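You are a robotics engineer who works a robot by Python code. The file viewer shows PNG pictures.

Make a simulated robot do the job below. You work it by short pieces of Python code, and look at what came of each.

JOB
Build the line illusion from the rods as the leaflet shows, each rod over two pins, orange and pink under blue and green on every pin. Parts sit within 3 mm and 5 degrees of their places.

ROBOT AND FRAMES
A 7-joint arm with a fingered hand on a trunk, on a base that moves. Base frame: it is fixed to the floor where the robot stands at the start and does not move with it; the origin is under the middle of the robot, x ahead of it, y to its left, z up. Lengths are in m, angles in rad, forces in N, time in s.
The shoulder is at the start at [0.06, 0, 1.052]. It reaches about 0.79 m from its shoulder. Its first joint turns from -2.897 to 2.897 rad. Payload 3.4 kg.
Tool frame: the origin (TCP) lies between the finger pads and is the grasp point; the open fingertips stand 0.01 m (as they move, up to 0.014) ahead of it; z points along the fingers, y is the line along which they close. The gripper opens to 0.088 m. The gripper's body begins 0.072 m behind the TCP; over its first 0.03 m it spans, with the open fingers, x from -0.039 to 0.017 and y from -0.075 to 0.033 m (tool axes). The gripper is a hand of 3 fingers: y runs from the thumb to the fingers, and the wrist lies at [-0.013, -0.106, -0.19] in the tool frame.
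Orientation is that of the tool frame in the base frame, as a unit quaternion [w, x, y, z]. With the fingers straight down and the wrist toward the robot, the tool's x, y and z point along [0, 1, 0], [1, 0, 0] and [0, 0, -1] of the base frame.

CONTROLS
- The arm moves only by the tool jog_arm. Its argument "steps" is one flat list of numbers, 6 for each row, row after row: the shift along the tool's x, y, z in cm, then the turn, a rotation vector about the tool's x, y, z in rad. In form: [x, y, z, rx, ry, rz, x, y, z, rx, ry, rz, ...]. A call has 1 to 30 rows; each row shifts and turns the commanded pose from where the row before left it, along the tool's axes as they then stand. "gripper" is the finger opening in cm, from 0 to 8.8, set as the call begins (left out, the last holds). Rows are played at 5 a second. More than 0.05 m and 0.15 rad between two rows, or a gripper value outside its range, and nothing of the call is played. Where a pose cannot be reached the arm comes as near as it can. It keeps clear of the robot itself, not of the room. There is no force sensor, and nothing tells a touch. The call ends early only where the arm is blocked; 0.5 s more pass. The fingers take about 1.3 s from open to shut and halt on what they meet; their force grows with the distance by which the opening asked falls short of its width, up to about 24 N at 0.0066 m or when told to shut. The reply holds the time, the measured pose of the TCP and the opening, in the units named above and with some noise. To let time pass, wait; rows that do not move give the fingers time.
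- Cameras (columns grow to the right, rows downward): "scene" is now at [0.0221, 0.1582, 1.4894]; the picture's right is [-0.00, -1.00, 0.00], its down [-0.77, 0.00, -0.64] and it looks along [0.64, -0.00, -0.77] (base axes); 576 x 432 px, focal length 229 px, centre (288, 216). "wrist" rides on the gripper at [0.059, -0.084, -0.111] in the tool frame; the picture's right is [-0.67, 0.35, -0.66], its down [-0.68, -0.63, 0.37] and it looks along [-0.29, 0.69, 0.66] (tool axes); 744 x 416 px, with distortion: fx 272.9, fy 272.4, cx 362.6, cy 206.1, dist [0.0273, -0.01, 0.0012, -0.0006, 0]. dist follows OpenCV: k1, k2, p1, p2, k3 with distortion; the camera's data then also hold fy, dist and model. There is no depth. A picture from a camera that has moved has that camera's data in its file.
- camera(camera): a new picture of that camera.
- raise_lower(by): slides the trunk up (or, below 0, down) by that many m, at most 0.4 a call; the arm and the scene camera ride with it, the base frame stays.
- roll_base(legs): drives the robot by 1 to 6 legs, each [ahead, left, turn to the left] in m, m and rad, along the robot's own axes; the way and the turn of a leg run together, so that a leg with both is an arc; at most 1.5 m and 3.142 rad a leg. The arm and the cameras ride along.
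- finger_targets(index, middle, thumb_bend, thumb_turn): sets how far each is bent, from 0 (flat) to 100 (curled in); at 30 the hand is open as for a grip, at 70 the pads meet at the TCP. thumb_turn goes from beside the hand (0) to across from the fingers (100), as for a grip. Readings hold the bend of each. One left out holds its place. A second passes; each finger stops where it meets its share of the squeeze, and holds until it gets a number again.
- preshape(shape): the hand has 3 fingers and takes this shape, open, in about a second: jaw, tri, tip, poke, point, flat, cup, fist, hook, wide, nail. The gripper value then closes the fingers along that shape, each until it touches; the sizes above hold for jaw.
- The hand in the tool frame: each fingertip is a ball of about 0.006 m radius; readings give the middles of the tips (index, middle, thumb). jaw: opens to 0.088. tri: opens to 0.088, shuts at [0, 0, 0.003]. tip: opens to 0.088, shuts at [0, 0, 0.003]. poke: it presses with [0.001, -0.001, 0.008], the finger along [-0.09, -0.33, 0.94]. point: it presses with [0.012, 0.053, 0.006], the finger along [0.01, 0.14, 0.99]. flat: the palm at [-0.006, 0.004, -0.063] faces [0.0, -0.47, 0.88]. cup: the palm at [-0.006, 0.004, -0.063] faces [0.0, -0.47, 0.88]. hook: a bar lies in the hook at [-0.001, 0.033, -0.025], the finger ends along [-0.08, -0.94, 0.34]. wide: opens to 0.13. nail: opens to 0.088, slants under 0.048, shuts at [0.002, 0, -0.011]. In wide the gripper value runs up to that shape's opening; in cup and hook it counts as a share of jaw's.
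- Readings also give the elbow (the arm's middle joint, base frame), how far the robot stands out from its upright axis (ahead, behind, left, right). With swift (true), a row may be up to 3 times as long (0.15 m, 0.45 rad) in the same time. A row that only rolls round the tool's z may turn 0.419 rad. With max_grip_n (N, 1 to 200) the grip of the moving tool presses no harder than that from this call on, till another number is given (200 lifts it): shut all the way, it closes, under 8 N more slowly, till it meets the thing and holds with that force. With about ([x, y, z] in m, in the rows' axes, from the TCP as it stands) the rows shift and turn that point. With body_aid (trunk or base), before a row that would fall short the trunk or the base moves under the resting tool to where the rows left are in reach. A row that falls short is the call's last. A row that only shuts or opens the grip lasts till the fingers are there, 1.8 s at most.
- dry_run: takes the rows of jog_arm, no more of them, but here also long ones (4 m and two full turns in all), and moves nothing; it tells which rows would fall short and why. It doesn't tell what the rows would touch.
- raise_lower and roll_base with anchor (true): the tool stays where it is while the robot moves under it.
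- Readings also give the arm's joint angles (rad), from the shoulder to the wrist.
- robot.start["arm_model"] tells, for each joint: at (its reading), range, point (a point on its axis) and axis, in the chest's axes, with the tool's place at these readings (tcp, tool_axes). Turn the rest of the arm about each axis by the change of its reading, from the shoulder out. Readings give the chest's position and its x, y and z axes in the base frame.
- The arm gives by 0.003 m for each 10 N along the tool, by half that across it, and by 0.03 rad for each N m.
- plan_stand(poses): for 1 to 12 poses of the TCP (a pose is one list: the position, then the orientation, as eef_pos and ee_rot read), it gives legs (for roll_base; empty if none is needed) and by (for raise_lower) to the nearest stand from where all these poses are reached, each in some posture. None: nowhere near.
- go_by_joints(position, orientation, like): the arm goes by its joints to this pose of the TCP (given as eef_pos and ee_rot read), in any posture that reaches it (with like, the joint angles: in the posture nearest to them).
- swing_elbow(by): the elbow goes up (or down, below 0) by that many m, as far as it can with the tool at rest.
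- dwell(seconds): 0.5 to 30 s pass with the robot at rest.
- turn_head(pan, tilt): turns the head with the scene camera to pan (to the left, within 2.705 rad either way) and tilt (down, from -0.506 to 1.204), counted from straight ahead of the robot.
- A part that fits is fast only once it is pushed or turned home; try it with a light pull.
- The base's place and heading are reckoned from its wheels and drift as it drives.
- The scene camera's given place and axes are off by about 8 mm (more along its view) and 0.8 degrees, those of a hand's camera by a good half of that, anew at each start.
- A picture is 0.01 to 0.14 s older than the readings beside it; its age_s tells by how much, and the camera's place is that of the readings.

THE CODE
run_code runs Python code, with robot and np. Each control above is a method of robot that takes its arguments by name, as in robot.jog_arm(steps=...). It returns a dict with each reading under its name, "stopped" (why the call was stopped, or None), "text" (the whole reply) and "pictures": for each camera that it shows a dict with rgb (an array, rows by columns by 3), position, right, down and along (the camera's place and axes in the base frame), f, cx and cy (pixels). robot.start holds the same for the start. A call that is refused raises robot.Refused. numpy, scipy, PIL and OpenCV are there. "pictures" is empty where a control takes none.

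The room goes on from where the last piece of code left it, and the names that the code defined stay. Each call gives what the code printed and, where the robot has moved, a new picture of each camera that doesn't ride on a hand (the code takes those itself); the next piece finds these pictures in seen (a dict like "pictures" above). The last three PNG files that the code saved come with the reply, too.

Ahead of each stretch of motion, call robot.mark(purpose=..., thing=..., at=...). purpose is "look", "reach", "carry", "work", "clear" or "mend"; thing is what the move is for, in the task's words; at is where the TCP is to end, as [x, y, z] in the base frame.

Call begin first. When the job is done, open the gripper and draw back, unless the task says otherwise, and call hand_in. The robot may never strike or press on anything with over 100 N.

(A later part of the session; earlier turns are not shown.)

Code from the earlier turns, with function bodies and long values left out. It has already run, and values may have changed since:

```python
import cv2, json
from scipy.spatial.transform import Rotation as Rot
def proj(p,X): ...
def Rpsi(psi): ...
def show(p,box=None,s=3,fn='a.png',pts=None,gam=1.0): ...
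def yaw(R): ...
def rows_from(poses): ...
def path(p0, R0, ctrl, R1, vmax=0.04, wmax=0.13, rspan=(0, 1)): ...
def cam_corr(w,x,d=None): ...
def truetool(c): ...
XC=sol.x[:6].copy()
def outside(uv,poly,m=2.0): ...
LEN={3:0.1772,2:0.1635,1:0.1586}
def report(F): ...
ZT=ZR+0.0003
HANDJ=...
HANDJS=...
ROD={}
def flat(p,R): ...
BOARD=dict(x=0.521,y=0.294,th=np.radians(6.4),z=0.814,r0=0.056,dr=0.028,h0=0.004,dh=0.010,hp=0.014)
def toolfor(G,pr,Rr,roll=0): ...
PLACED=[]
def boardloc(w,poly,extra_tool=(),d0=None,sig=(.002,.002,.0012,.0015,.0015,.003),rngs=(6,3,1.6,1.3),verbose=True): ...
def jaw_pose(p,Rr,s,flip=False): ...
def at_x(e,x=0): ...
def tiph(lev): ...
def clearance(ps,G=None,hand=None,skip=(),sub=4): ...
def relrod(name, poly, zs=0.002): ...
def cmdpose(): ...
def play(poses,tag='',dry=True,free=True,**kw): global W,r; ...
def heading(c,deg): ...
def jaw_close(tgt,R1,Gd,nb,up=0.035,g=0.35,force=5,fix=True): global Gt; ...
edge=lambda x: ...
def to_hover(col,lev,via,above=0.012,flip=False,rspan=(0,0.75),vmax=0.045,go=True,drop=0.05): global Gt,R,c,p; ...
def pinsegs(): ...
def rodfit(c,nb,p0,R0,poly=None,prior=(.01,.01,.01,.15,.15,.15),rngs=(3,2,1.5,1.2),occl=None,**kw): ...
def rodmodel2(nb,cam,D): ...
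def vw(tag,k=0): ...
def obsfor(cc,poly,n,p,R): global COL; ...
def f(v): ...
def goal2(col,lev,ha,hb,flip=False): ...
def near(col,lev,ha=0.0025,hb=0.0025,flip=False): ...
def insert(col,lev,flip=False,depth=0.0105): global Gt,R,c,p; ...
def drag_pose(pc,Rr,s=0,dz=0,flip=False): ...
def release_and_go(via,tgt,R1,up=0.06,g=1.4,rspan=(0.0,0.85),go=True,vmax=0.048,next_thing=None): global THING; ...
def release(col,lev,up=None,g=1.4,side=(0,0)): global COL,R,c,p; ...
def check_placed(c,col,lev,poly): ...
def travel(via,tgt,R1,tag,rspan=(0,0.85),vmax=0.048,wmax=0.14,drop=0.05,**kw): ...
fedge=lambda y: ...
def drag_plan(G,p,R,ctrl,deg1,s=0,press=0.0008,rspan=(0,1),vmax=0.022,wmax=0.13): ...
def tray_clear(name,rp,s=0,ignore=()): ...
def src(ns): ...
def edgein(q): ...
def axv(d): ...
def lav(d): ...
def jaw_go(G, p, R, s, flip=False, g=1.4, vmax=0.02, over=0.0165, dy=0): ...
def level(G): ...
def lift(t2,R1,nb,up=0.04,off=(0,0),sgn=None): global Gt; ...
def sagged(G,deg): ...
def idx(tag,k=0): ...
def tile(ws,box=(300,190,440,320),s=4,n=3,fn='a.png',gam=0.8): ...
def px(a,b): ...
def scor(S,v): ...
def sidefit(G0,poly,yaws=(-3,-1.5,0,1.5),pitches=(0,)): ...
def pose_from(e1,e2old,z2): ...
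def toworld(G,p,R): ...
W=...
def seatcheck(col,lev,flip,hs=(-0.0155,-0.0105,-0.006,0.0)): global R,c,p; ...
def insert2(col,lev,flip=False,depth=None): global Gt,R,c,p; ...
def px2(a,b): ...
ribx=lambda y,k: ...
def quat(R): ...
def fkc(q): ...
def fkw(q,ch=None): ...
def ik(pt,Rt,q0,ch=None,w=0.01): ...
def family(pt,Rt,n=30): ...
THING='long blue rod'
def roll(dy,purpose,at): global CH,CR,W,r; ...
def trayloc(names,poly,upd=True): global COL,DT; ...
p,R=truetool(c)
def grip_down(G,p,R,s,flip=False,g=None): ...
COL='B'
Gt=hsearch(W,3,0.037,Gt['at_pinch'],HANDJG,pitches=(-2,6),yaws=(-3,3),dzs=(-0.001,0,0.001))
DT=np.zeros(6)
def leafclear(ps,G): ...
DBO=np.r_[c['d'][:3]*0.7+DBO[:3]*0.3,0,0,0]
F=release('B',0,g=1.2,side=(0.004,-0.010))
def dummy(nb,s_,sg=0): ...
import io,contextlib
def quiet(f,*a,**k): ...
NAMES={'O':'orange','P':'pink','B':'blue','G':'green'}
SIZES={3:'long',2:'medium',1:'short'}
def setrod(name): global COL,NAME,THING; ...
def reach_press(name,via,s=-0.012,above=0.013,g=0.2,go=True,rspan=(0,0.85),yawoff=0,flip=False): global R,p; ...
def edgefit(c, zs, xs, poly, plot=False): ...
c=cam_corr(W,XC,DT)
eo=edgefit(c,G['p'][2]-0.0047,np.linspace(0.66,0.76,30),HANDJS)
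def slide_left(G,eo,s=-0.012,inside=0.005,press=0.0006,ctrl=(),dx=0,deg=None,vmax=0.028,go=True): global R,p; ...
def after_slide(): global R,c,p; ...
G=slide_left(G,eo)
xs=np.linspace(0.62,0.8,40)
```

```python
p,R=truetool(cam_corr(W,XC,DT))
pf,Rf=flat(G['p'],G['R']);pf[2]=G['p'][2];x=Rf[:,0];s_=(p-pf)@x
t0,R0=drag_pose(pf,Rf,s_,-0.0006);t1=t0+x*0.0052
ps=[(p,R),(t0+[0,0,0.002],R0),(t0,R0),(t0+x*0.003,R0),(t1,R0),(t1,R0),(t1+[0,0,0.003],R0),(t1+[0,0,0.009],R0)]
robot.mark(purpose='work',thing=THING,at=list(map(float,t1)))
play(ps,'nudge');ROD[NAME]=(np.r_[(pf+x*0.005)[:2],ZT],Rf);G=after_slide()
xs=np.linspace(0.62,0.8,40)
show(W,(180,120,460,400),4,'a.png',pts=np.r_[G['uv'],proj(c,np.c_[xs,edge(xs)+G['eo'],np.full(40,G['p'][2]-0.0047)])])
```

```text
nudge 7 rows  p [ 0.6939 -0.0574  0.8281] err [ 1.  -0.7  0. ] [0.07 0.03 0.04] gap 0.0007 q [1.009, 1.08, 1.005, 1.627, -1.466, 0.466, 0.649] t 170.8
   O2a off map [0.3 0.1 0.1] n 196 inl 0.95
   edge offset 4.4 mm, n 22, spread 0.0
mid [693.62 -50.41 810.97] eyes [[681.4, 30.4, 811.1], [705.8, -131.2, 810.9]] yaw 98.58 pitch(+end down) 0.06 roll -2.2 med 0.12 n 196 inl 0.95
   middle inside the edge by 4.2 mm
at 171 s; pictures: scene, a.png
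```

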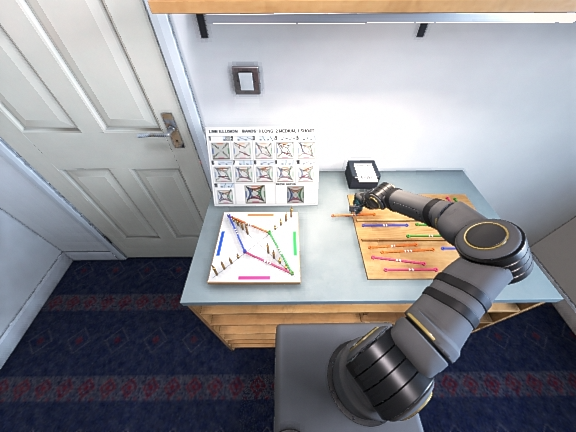

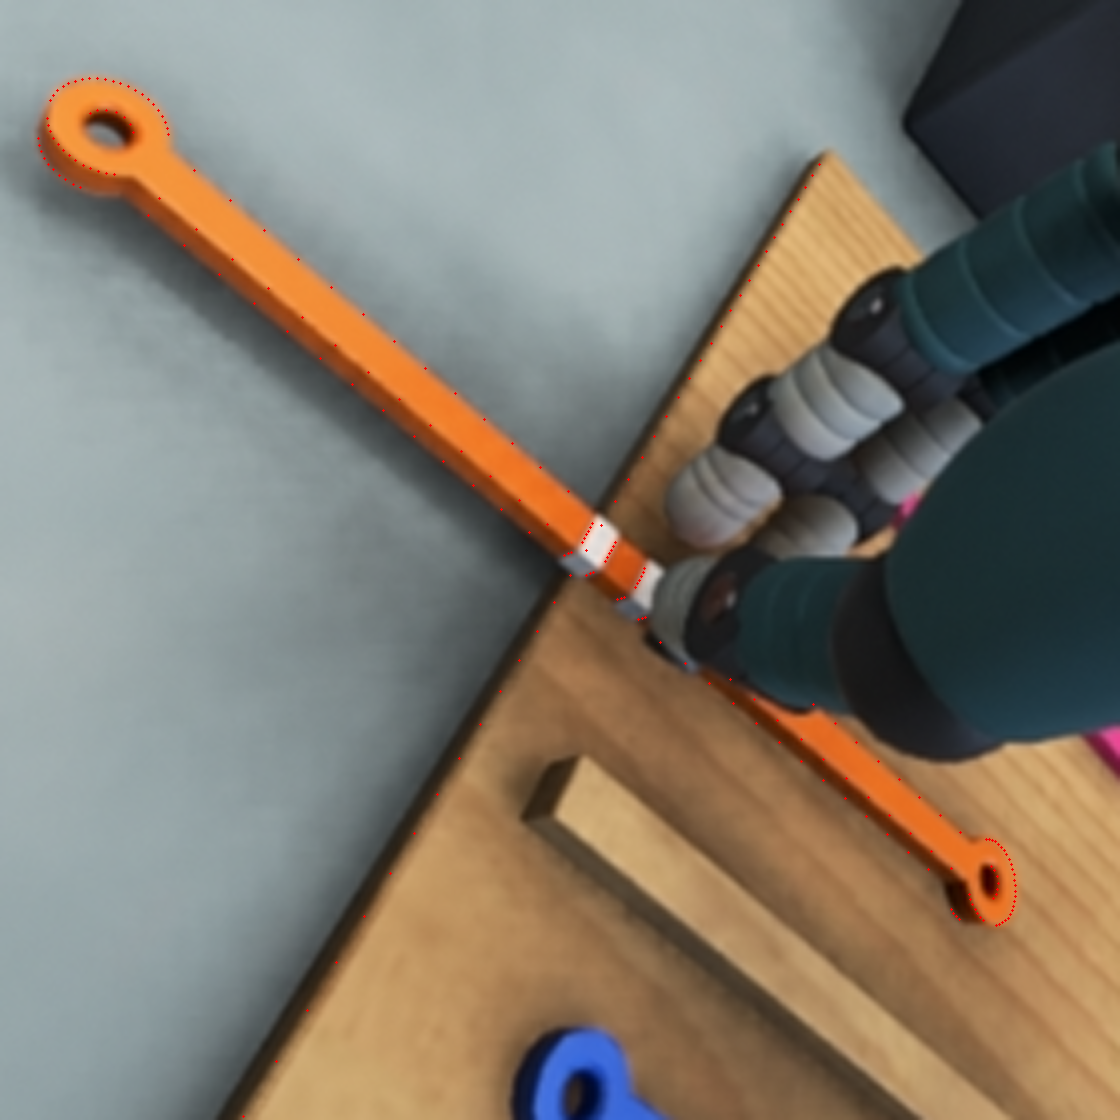

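```python
JAWPT=np.array([0,0.0012,0.0016])
tgt,R1,Gd=jaw_go(level(G),p,R,G['inside']+0.017)
show(W,(180,120,520,400),4,'a.png',pts=Gd['uv'])
for ro in(-6,0,6):
    t,Rq=toolfor(Gd,*goal2('O',1,-0.0105,-0.0105),roll=ro);clearance([(t+[0,0,0.03],Rq),(t,Rq)])
```

```text
jaw down 5 rows  p [ 0.6903 -0.0309  0.8138] err [ 1.1 -1.3  1.3] [-0.5  -0.07  0.05] gap 0.0121 q [0.948, 1.077, 0.962, 1.665, -1.593, 0.431, 0.813] t 172.1
   at pinch [-0.   0.6  1.7] inl 0.99 145
mid [-21.25   0.61   1.68] eyes [[60.5, 0.5, 1.6], [-103.0, 0.7, 1.7]] yaw -0.09 pitch(+end down) -0.02 roll 0.8 med 0.14 n 145 inl 0.99
  clearance hand 0.6 mm NW3 7 0 
  clearance hand 1.8 mm NW3 7 0 
  clearance hand 3.4 mm NW3 7 0
at 172 s; pictures: scene, a.png
```

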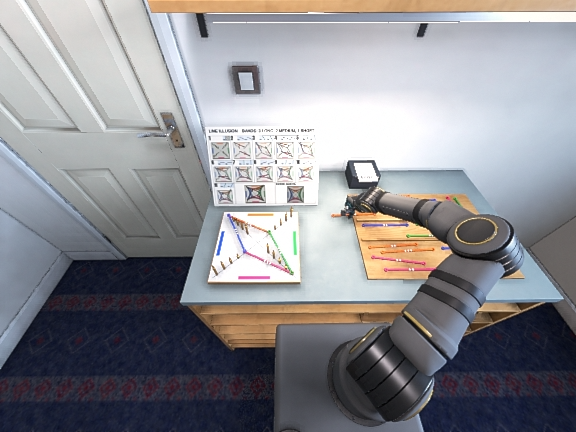

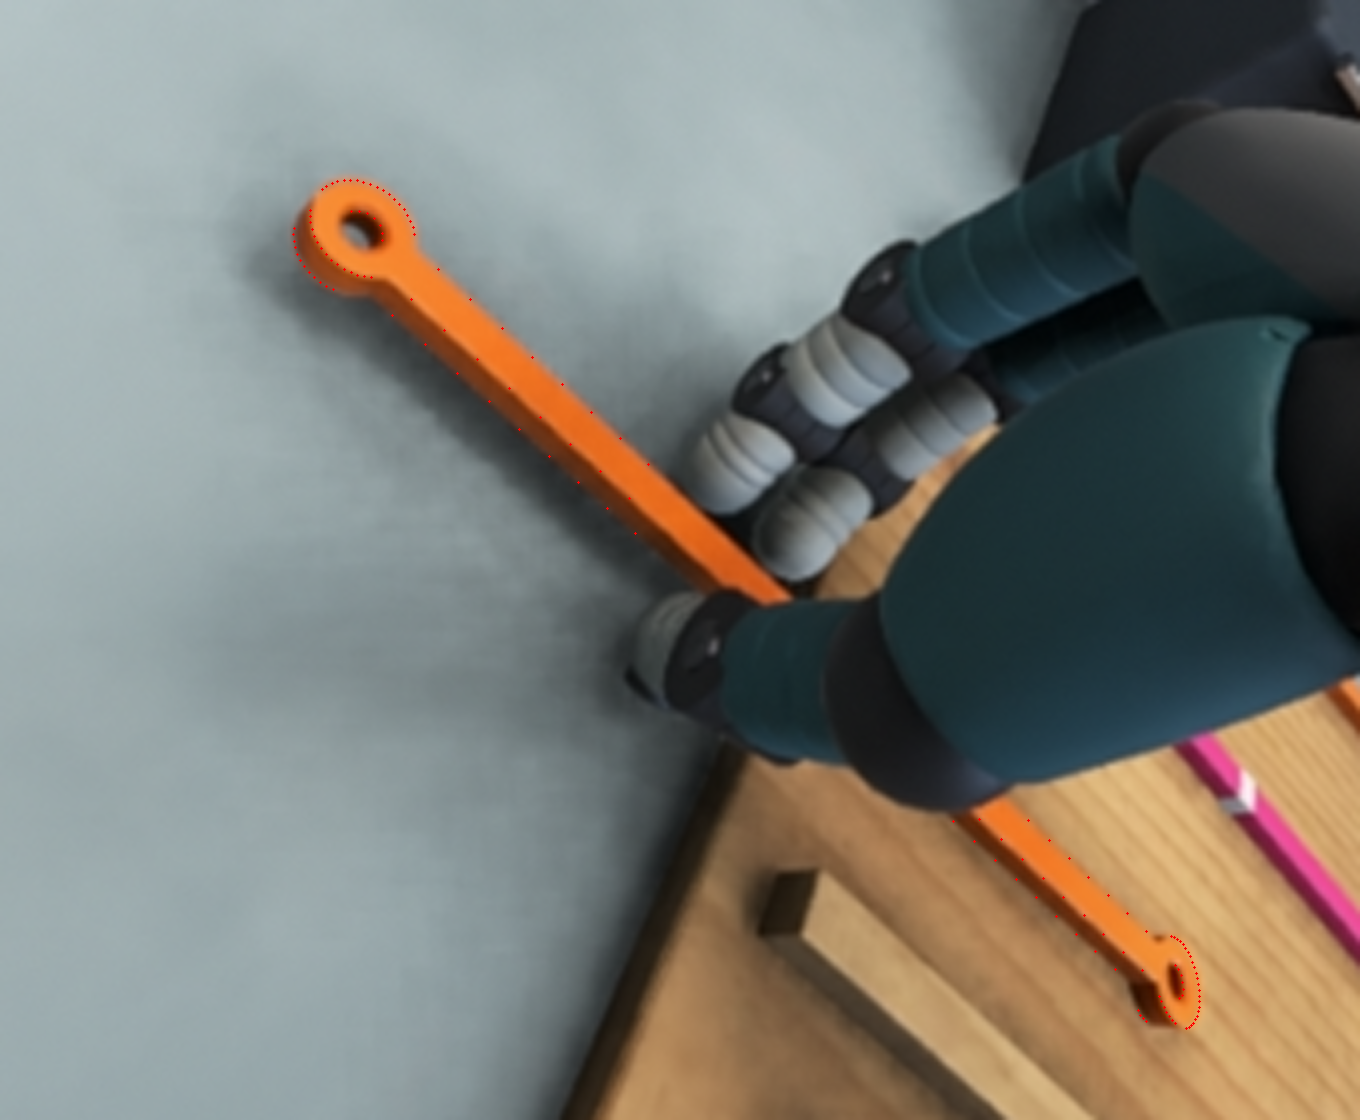

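```python
HROLL=0
def toolfor(G,pr,Rr,roll=None):
    roll=HROLL if roll is None else roll
    x=G['R'][:,0];y=np.cross([0,0,-1],x);y/=np.linalg.norm(y);Rt=np.c_[x,y,np.cross(x,y)]
    R=Rr@Rot.from_rotvec([np.radians(roll),0,0]).as_matrix()@Rt.T
    return pr-0.0047*Rr[:,2]-R@(G['p']-0.0047*G['R'][:,2]),R
def pick(tgt,R1,Gd,col,lev,flip=False,up=0.04,off=(0,0)):
    nb=Gd['nb'];t2=jaw_close(tgt,R1,Gd,nb,g=0.25,force=9)
    robot.mark(purpose='carry',thing=THING,at=list(map(float,toolfor(Gt,*goal2(col,lev,-0.01,-0.01,flip))[0])))
    lift(t2,R1,nb,up=up,off=off);ROD.pop(NAME,None)
HROLL=4
pick(tgt,R1,Gd,'O',1,off=(-0.008,0.005))
via=[(0.66,0.03,0.92),(0.60,0.18,0.94)]
ps=to_hover('O',1,via,above=0.011,go=False,drop=0.03);leafclear(ps,Gt)
show(W,None,2,'a.png',pts=Gt['uv'])
```

```text
close 4 rows  p [ 0.6893 -0.0309  0.813 ] err [ 0.6 -1.2  0.4] [-0.54  0.11 -0.01] gap 0.0058 q [0.949, 1.072, 0.962, 1.672, -1.595, 0.431, 0.817] t 173.4
mid [-21.49   2.82   0.53] eyes [[60.1, -2.8, 1.5], [-103.0, 8.4, -0.4]] yaw -3.93 pitch(+end down) 0.68 roll -2.9 med 0.16 n 148 inl 0.96
    at pinch [0.  1.3 0.8]
lift 4 rows  p [ 0.6791 -0.0265  0.8538] err [-1.5 -1.8  1.2] [-0.05  0.07  0.04] gap 0.0051 q [1.009, 0.977, 1.045, 1.731, -1.461, 0.482, 0.737] t 174.8
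mid [-21.29   3.21   0.83] eyes [[60.2, -3.6, 1.8], [-102.7, 10.1, -0.1]] yaw -4.80 pitch(+end down) 0.69 roll -2.4 med 0.15 n 146 inl 0.97
    at pinch [0.  1.4 1.1]
  clearance hand 7.2 mm NW3 7 12 | rod 10.3 mm (np.str_('NE1'), 12)
  rows 13 yaw -13.0
every row is in reach
fingertips at the last pose, as now bent (base frame): [[0.607, 0.345, 0.859], [0.606, 0.33, 0.859], [0.593, 0.343, 0.861]]
  ahead of the leaflet foot by 62 mm
at 175 s; pictures: scene, a.png
```

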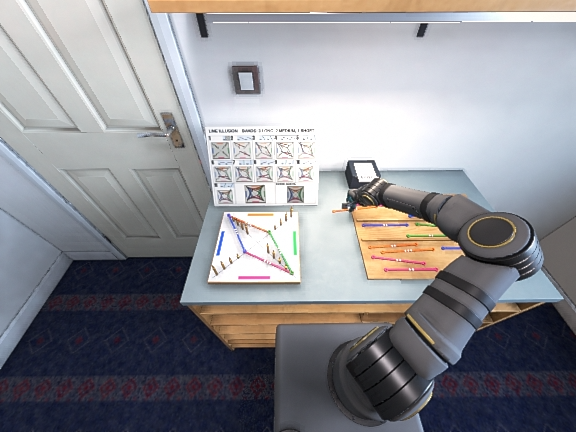

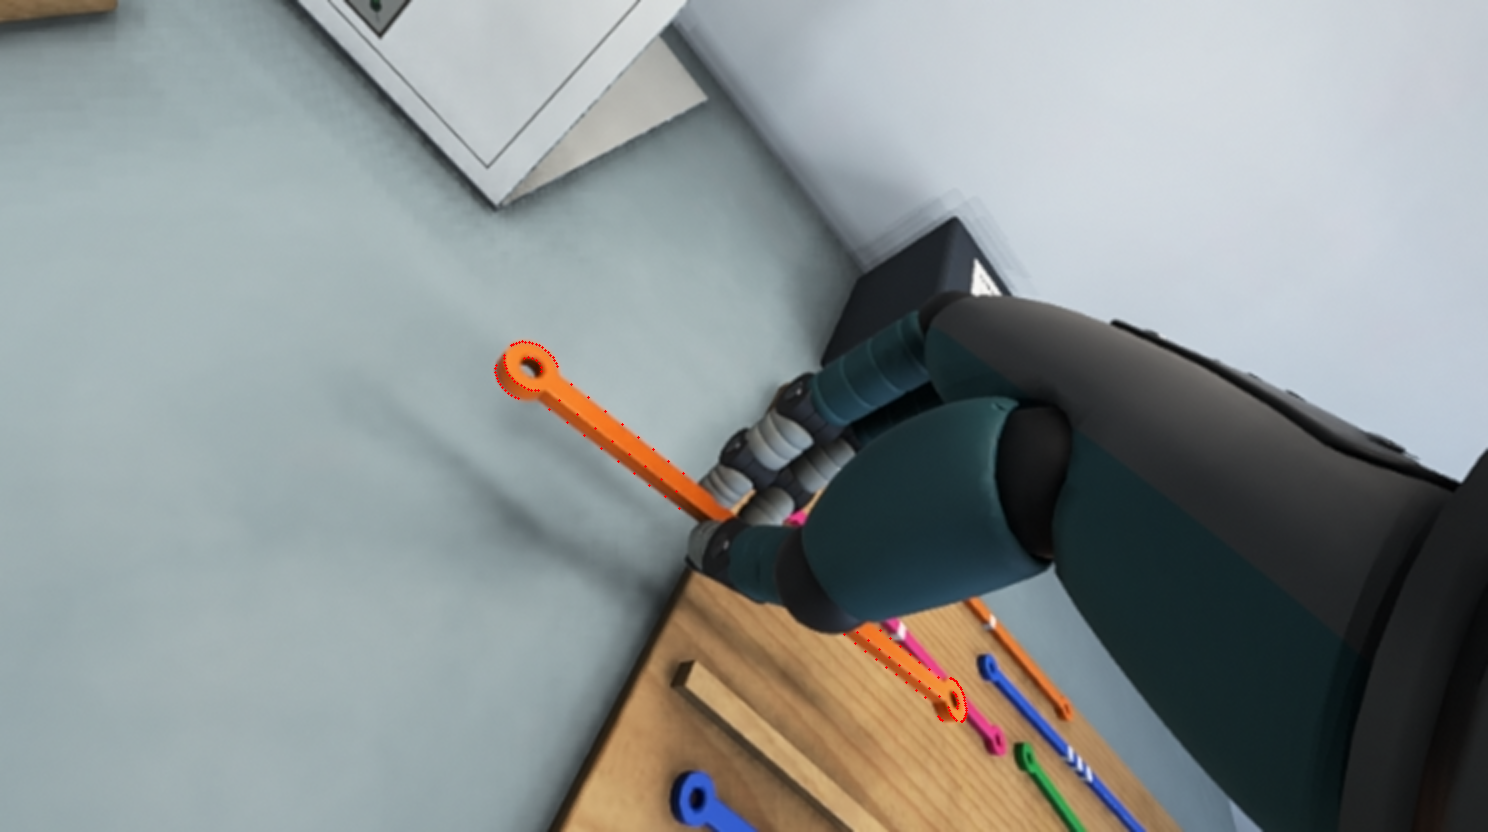

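```python
d=to_hover('O',1,via,above=0.011,drop=0.03)
for ro in(4,6):
    t,Rq=toolfor(Gt,*goal2('O',1,-0.0105,-0.0105),roll=ro);clearance([(t+[0,0,0.03],Rq),(t,Rq)])
show(W,None,2,'a.png',pts=np.r_[Gt['uv'],c['uvb']])
```

```text
clearance hand 7.2 mm NW3 7 12 | rod 10.3 mm (np.str_('NE1'), 12)
  rows 13 yaw -13.0
O1 hover 13 rows  p [0.6002 0.3413 0.8635] err [ 0.5 -0.9  1. ] [-0.07 -0.23 -0.05] gap 0.0042 q [-0.138, 1.098, 0.937, 1.26, -1.499, 1.196, 1.688] t 178.9
mid [-20.98   3.05   1.97] eyes [[60.4, -3.6, -1.9], [-102.4, 9.7, 5.9]] yaw -4.64 pitch(+end down) -2.73 roll -3.8 med 0.19 n 147 inl 0.92
    at pinch [0.  1.3 1. ]
  board d [ 1.7  0.7  0.2  2.1 -0.2 -3.6] n 170 med 0.16 inl 0.94
  eye-pin (along, across, underside over tip) +end [-1.3 -0.5 14.6]  -end [-1.3  1.1  5.2]
  clearance hand 0.4 mm NW3 7 0 
  clearance hand 1.2 mm NW3 7 0
at 179 s; pictures: scene, a.png
```

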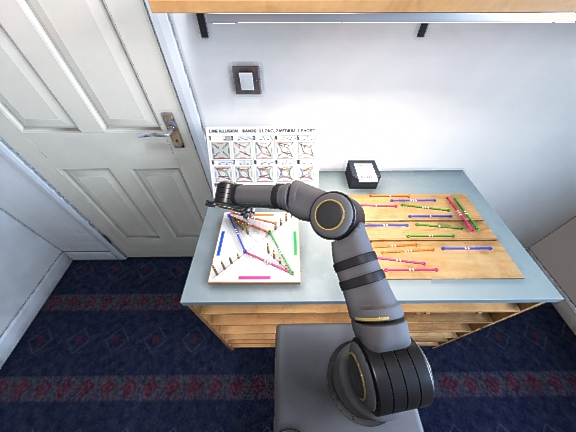

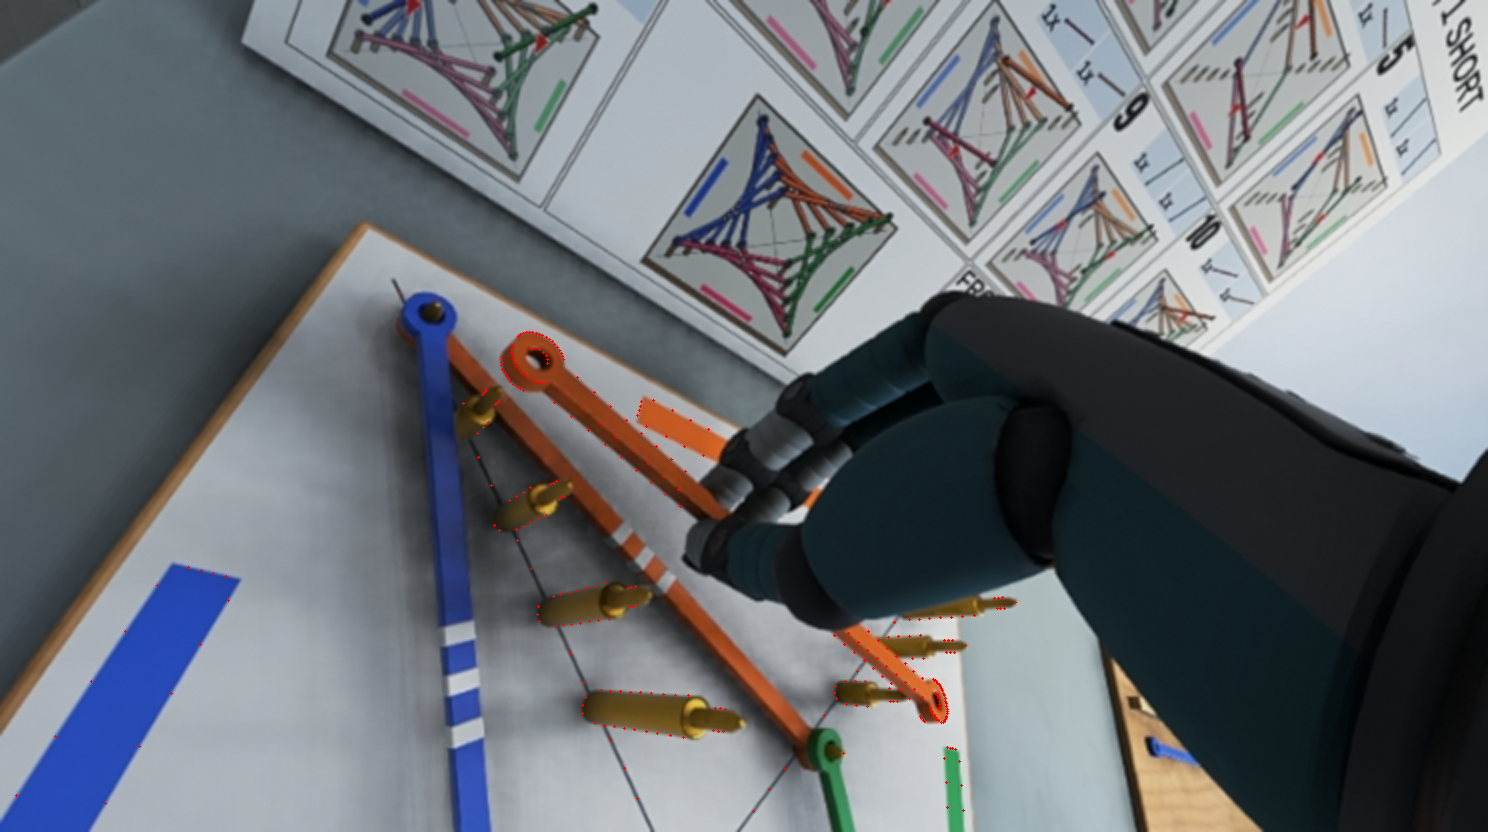

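```python
HROLL=5
d=near('O',1,0.003,0.003)
show(W,(180,120,540,400),4,'a.png',pts=np.r_[Gt['uv'],c['uvb']],gam=0.7)
```

```text
O1 near 3 rows  p [0.6002 0.3428 0.8544] err [-1.9 -0.8 -1.1] [-0.1   0.35 -0.16] gap 0.0036 q [-0.182, 1.138, 0.922, 1.185, -1.487, 1.234, 1.625] t 180.2
mid [-20.91   3.79   2.  ] eyes [[60.6, -2.4, 3.0], [-102.4, 10.0, 1.0]] yaw -4.34 pitch(+end down) 0.73 roll -4.3 med 0.20 n 147 inl 0.84
    at pinch [-0.   2.2  2.3]
  board d [ 2.1  0.2  1.3  0.1 -0.6 -2.6] n 165 med 0.16 inl 0.95
  eye-pin (along, across, underside over tip) +end [-0.9 -0.9 -1.4]  -end [-0.9 -0.8  7.5]
at 180 s; pictures: scene, a.png
```

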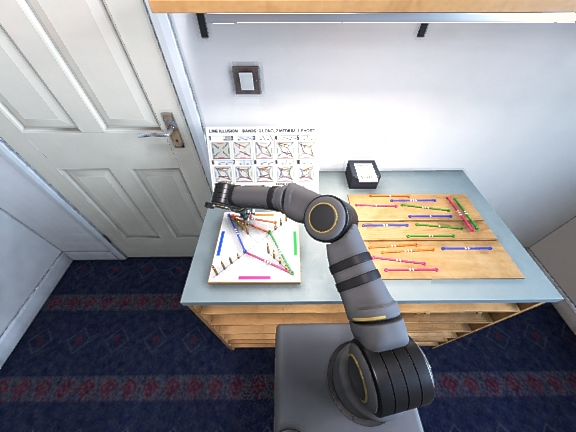

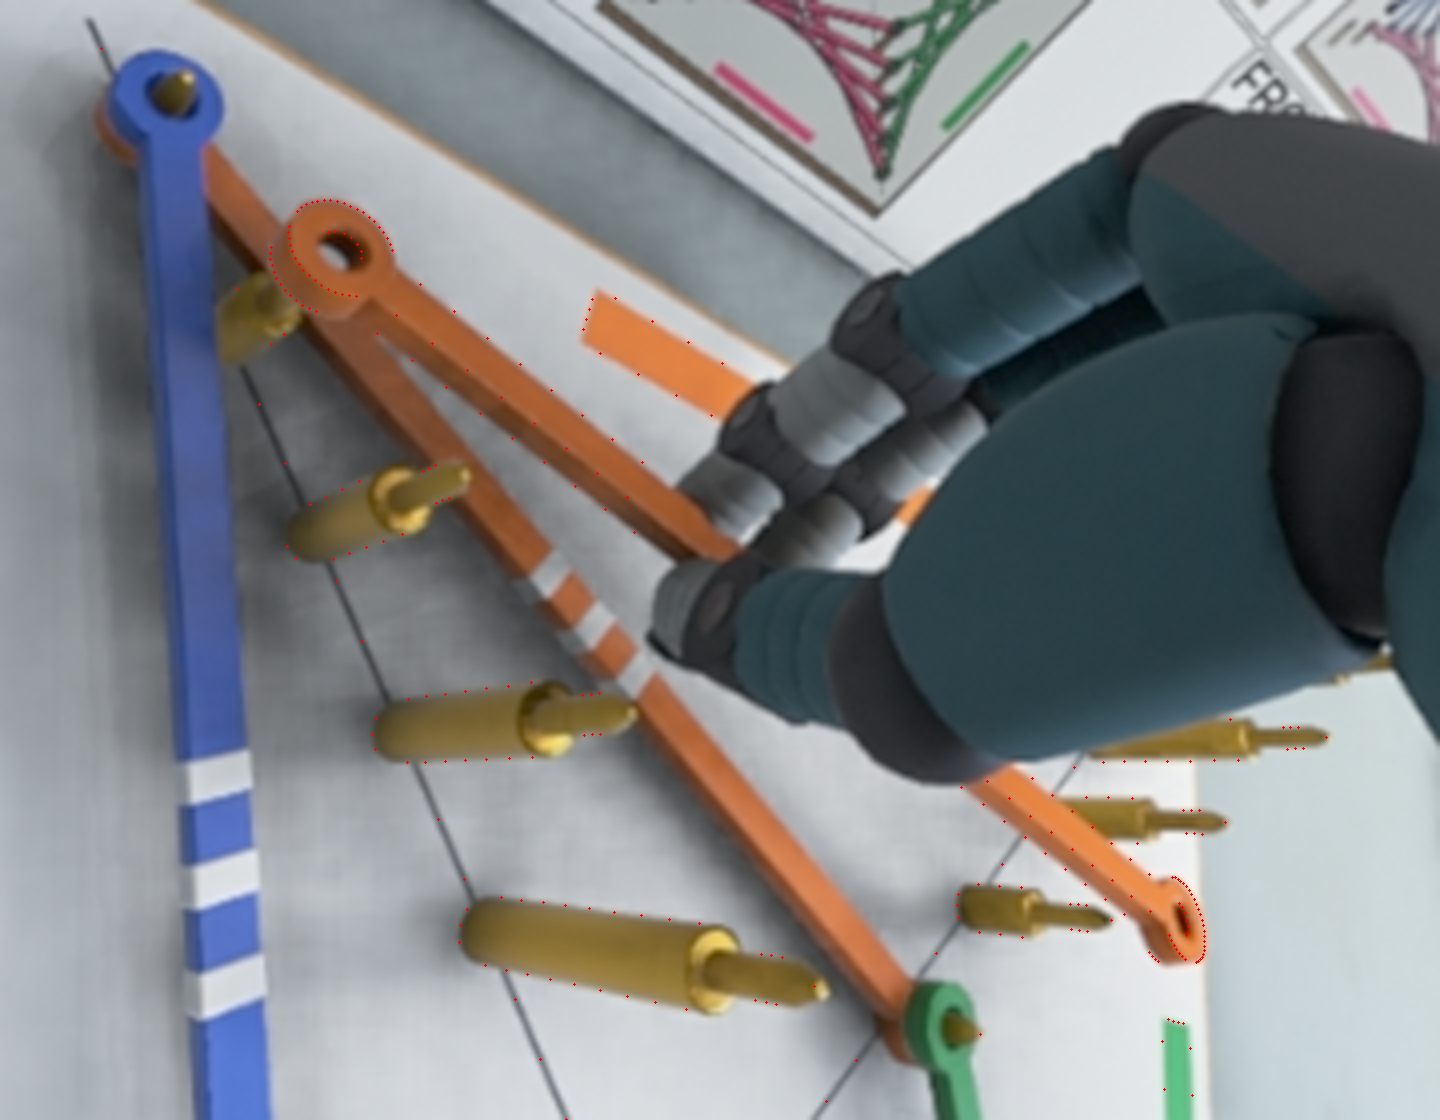

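```python
def insert3(col,lev,d,flip=False,depth=None):
    global Gt,c,p,R
    depth=depth or(0.0105 if col in'OP' else 0.0085)
    lat=np.linalg.norm(d[:,:2],axis=1);h=d[:,2]/1000
    inn=(h<0.0005)&(lat<2.2)
    h1=np.where(inn,h,np.clip(h-0.002,0.002,0.0045));h2_=np.where(inn,h-0.0005,0.001)
    hs=[h1,h2_,np.minimum(h2_-0.0015,-0.0015),np.minimum(h2_-0.002,-0.0045),np.full(2,-depth+0.0015),np.full(2,-depth)]
    ps=[(p,R)]+[toolfor(Gt,*goal2(col,lev,*h,flip)) for h in hs]
    robot.mark(purpose='carry',thing=THING,at=list(map(float,ps[-1][0])))
    play(ps,col+str(lev)+' insert')
    return seatcheck(col,lev,flip,hs=(-depth-0.003,-depth+0.002,0.0))
d,G=insert3('O',1,d,depth=0.0095)
show(W,(180,120,540,400),4,'a.png',pts=np.r_[G['uv'],c['uvb']],gam=0.7)
```

```text
O1 insert 6 rows  p [0.5998 0.3435 0.8438] err [-1.6 -0.1 -0.5] [ 0.2  -0.35 -0.17] gap 0.0032 q [-0.148, 1.136, 0.918, 1.239, -1.499, 1.166, 1.679] t 182.0
  board d [ 2.2 -0.1  0.5  1.1 -0.5 -4.3] n 163 med 0.16 inl 0.93
   inl 0.85 n 124
  eye-pin (along, across, underside over tip) +end [ 0.   1.1 -4.4]  -end [  0.    0.5 -13.7]
at 182 s; pictures: scene, a.png
```

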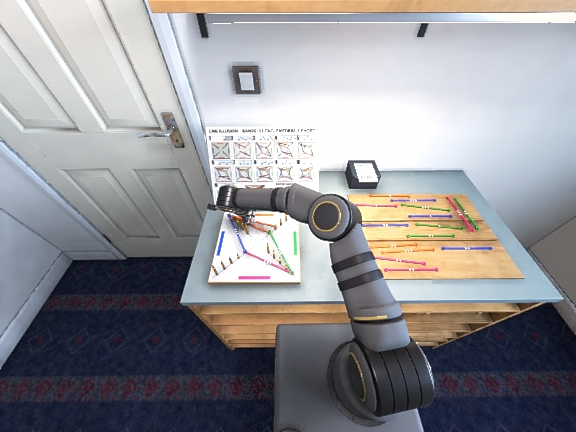

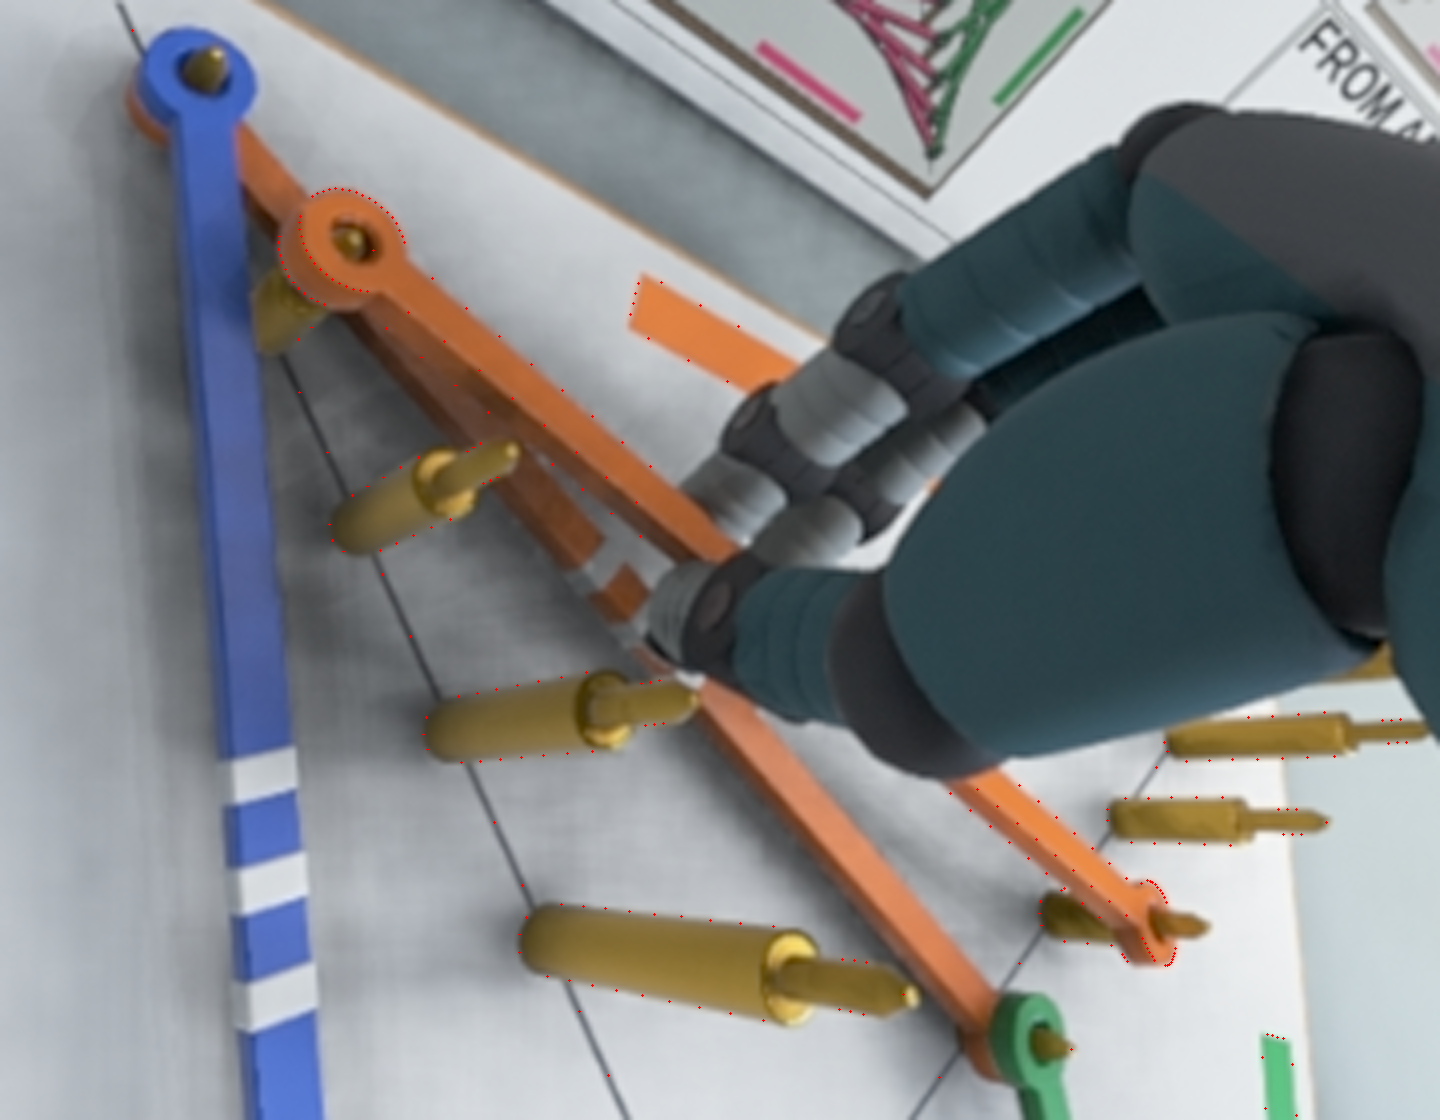

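```python
def release(col,lev,up=None,g=1.3,side=(0,0),dy=0):
    global p,R,c,COL,HROLL
    p0,R0=cmdpose();up=up or max(0.025,BOARD['z']+tiph(4)+0.016-p0[2]);p1=p0+R0[:,1]*dy;tgt=p1+[side[0],side[1],up]
    ps=[(p0,R0),((p0+p1)/2,R0),(p1,R0)]+path(p1,R0,[p1+[0,0,up*0.6],p1+[0,0,up],tgt],R0,vmax=0.025)[1:]
    robot.mark(purpose='clear',thing=THING,at=list(map(float,tgt)))
    clearance([(x+DBO[:3],y) for x,y in ps[3:]]);play(ps,'release',gripper=g);HROLL=0
    if (col,lev) not in PLACED: PLACED.append((col,lev))
    c=boardloc(W,HANDJ,d0=DBO);COL=col;return check_placed(c,col,lev,HANDJ)
F=release('O',1,g=1.2,side=(0.0,-0.01),dy=0.001)
show(W,None,2,'a.png',pts=F['uv'])
```

```text
clearance hand 5.0 mm NW3 7 0 
release 5 rows  p [0.6011 0.333  0.8935] err [ 0.8 -1.1 -0.3] [-0.05  0.01 -0.08] gap 0.0121 q [-0.089, 1.049, 0.991, 1.265, -1.45, 1.229, 1.613] t 184.2
  board d [ 3.   1.2  0.5  1.5  0.3 -4.6] n 147 med 0.12 inl 0.96
  placed O 1 eye errors mm [[-0.1, 0.5, 1.2], [-0.4, 0.2, 0.7]] n 182 inl 0.84
at 184 s; pictures: scene, a.png
```

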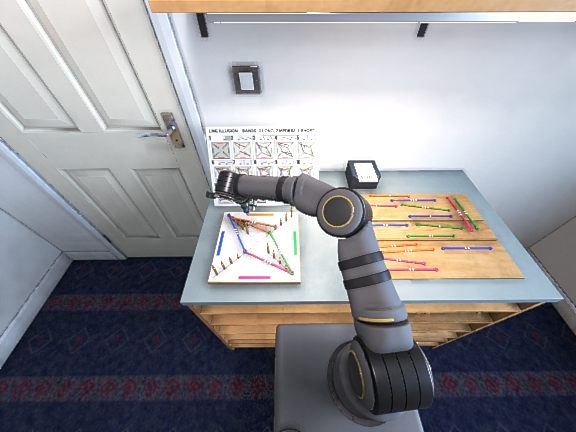

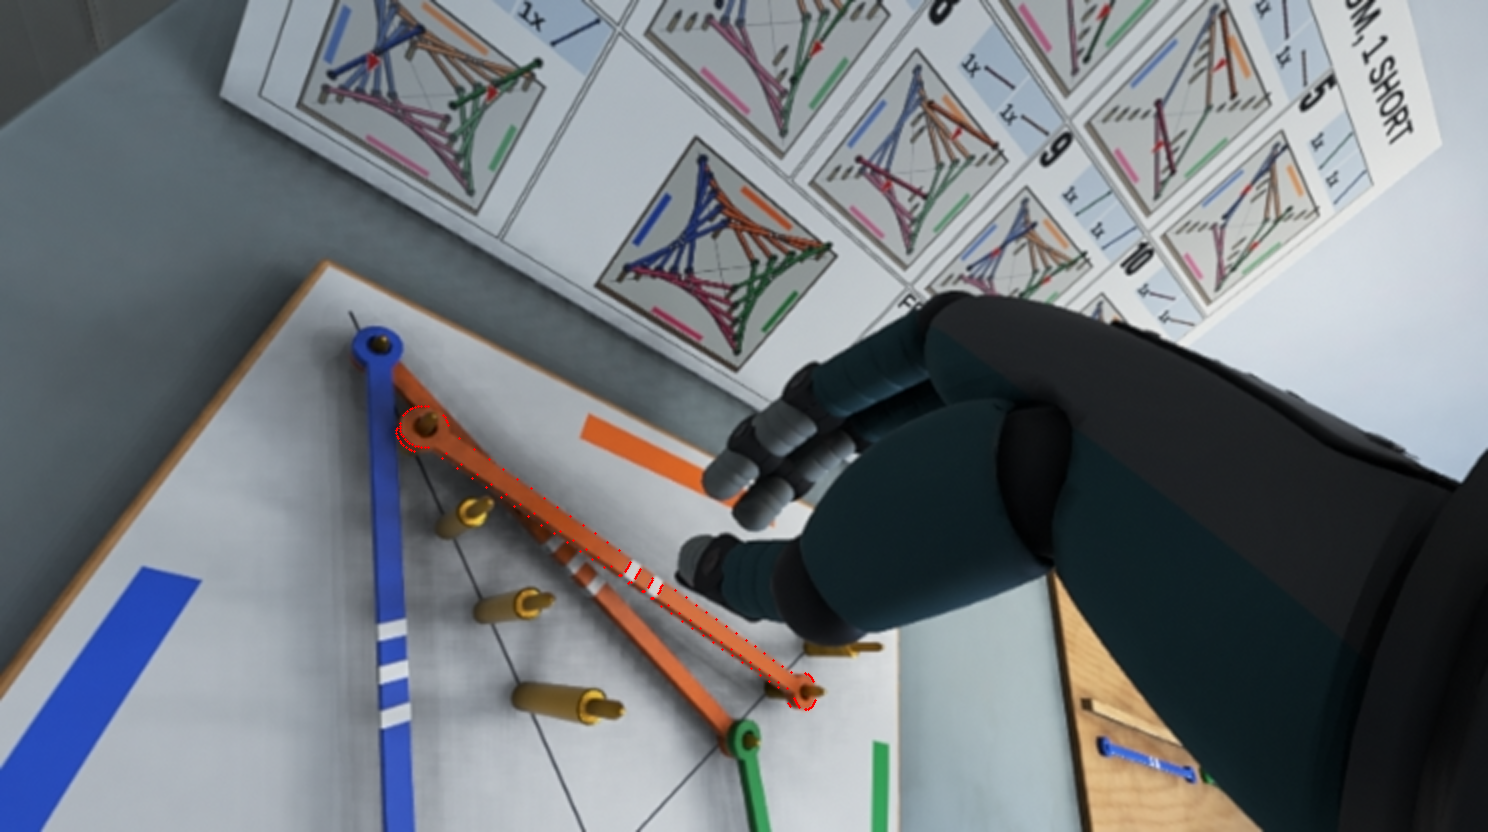

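```python
DBO=np.array([0.002,0.001,0.0008,0,0,0]);DT=np.array([0.0005,0.0005,0,0,0,0])
ps=reach_press('P2a',[(0.60,0.25,0.93),(0.60,0.0,0.93)],go=False)
pc,Rr=ROD['P2a'];t1,R1=drag_pose(np.array([0.518,-0.071,ZT]),Rr,-0.012);t2,_=jaw_pose(np.array([0.518,-0.071,ZT]),Rr,0.023)
t3,R3=toolfor(dummy(2,0.023),*goal2('P',1,0.01,0.01))
ex=[(t1,R1),(t2,R1),(t2+[0.01,0,0.04],R1),(np.array([0.55,0.05,0.92]),R1),(np.array([0.50,0.2,0.92]),R3),(t3,R3)]
print(robot.dry_run(steps=rows_from(ps+ex))['text'])
```

```text
clearance hand 28.1 mm NW4 6 0 
17 every row is in reach
fingertips at the last pose, as now bent (base frame): [[0.517, -0.191, 0.829], [0.516, -0.205, 0.828], [0.492, -0.195, 0.83]]
every row is in reach
fingertips at the last pose, as now bent (base frame): [[0.462, 0.293, 0.86], [0.46, 0.279, 0.859], [0.436, 0.292, 0.861]]
at 184 s; pictures: scene
```

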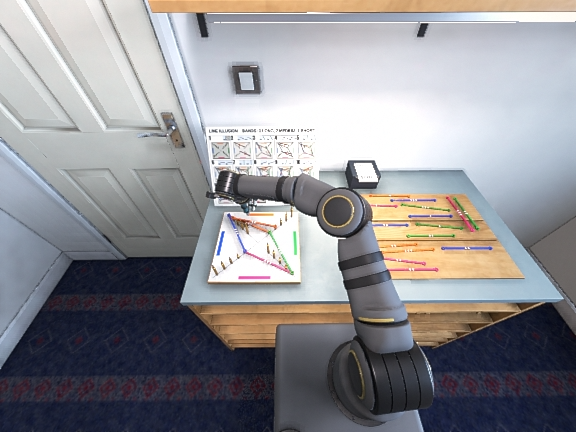

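```python
G=reach_press('P2a',[(0.60,0.25,0.93),(0.60,0.0,0.93)])
c=cam_corr(W,XC,DT);eo=edgefit(c,G['p'][2]-0.0047,np.linspace(0.47,0.57,30),HANDJS)
trayloc(['O3b','O2b','P2b'],HANDJS,upd=False)
xs=np.linspace(0.44,0.7,40)
show(W,None,2,'a.png',pts=np.r_[G['uv'],proj(c,np.c_[xs,edge(xs)+eo,np.full(40,G['p'][2]-0.0047)])])
```

```text
clearance hand 28.1 mm NW4 6 0 
P2a hover 16 rows  p [ 0.5041 -0.1951  0.8335] err [-0.7  0.2  0.9] [ 0.11 -0.1  -0.03] gap 0.0023 q [1.82, 0.778, 1.108, 2.25, -1.627, 0.202, 0.709] t 188.5
   P2a off map [0.2 0.4 0.8] n 203 inl 0.97
mid [ 507.21 -183.51  811.63] eyes [[510.2, -101.8, 811.7], [504.2, -265.2, 811.6]] yaw 87.91 pitch(+end down) 0.03 roll -1.3 med 0.13 n 203 inl 0.97
   edge offset 1.8 mm, n 30, spread 0.2
   O3b [[-1.9, 0.4, 2.2], [-1.1, 0.6, -1.5]] 94 0.86
   O2b [[0.2, 0.5, 0.8], [-0.0, 0.4, 0.8]] 139 0.96
   P2b [[-0.0, 0.4, 0.9], [0.5, 0.4, 0.9]] 212 0.83
at 189 s; pictures: scene, a.png
```

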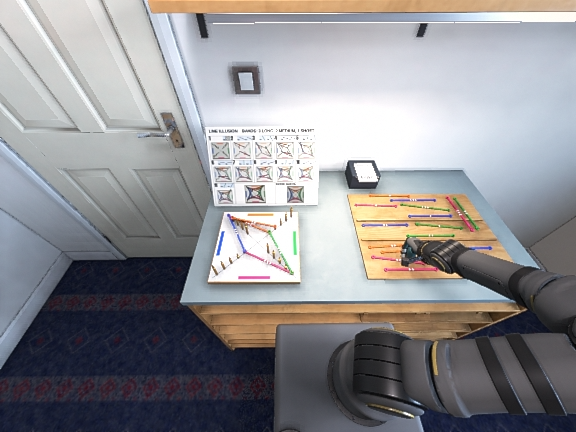

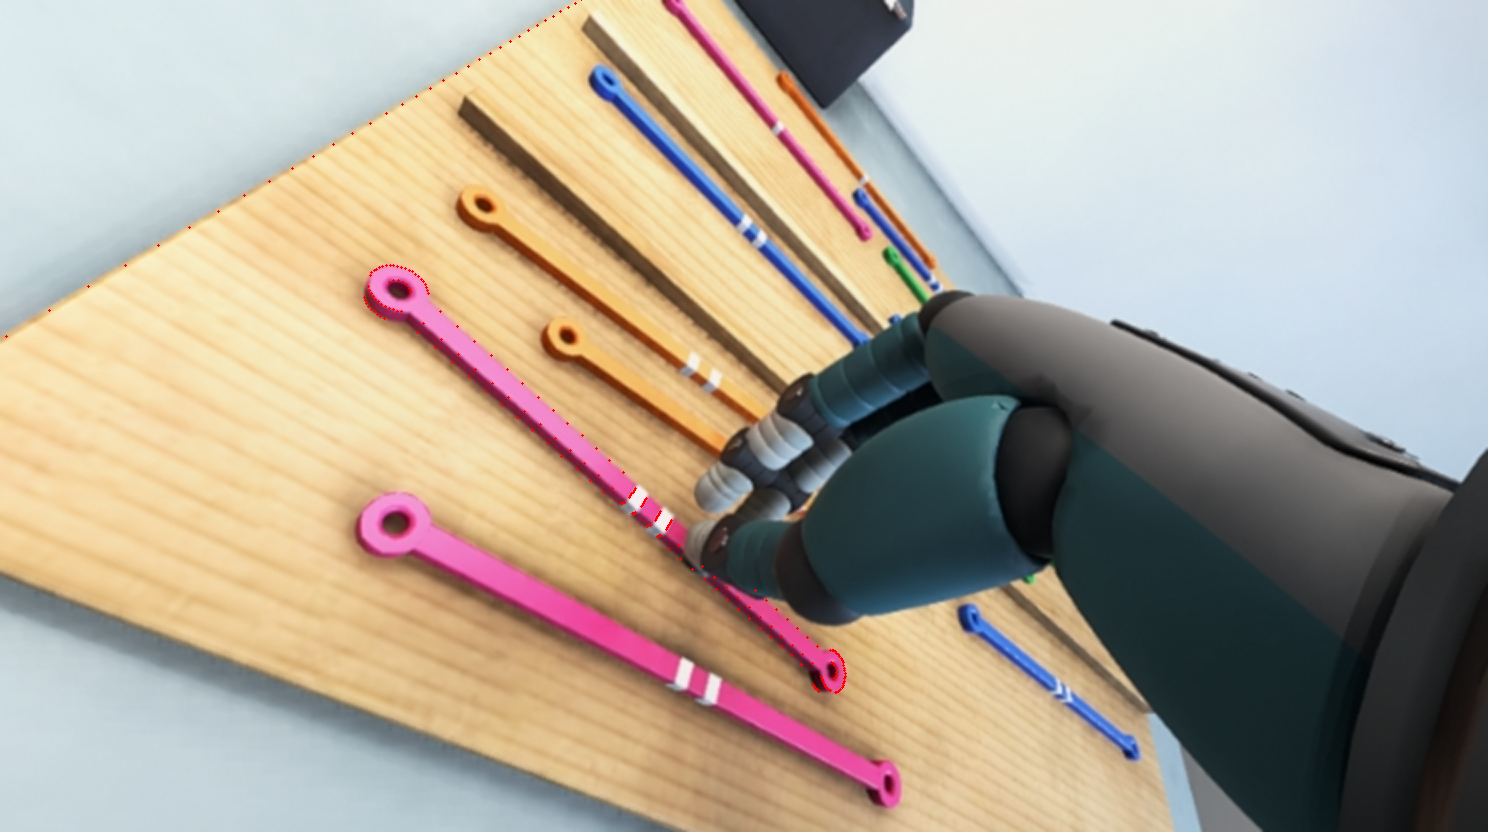

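```python
G=slide_left(G,eo,inside=0.004,dx=0.004)
xs=np.linspace(0.44,0.7,40)
show(W,None,2,'a.png',pts=np.r_[G['uv'],proj(c,np.c_[xs,edge(xs)+G['eo'],np.full(40,G['p'][2]-0.0047)])])
```

```text
rod clear 12.7 mm of O3b | press point 19.1 mm from O3b
P2a slide 10 rows  p [ 0.5128 -0.0805  0.8285] err [-0.9  1.5 -0.4] [0.1  0.01 0.22] gap 0.0002 q [1.7, 1.004, 1.304, 2.431, -2.121, 0.628, 1.302] t 191.0
   P2a off map [-3.1  1.3  0.3] n 203 inl 0.35
   edge offset 4.2 mm, n 37, spread 0.2
mid [512.21 -70.76 811.21] eyes [[517.4, 10.8, 809.9], [507.0, -152.3, 812.5]] yaw 86.34 pitch(+end down) -0.93 roll -0.0 med 0.26 n 203 inl 0.35
   middle inside the edge by 4.7 mm
at 191 s; pictures: scene, a.png
```

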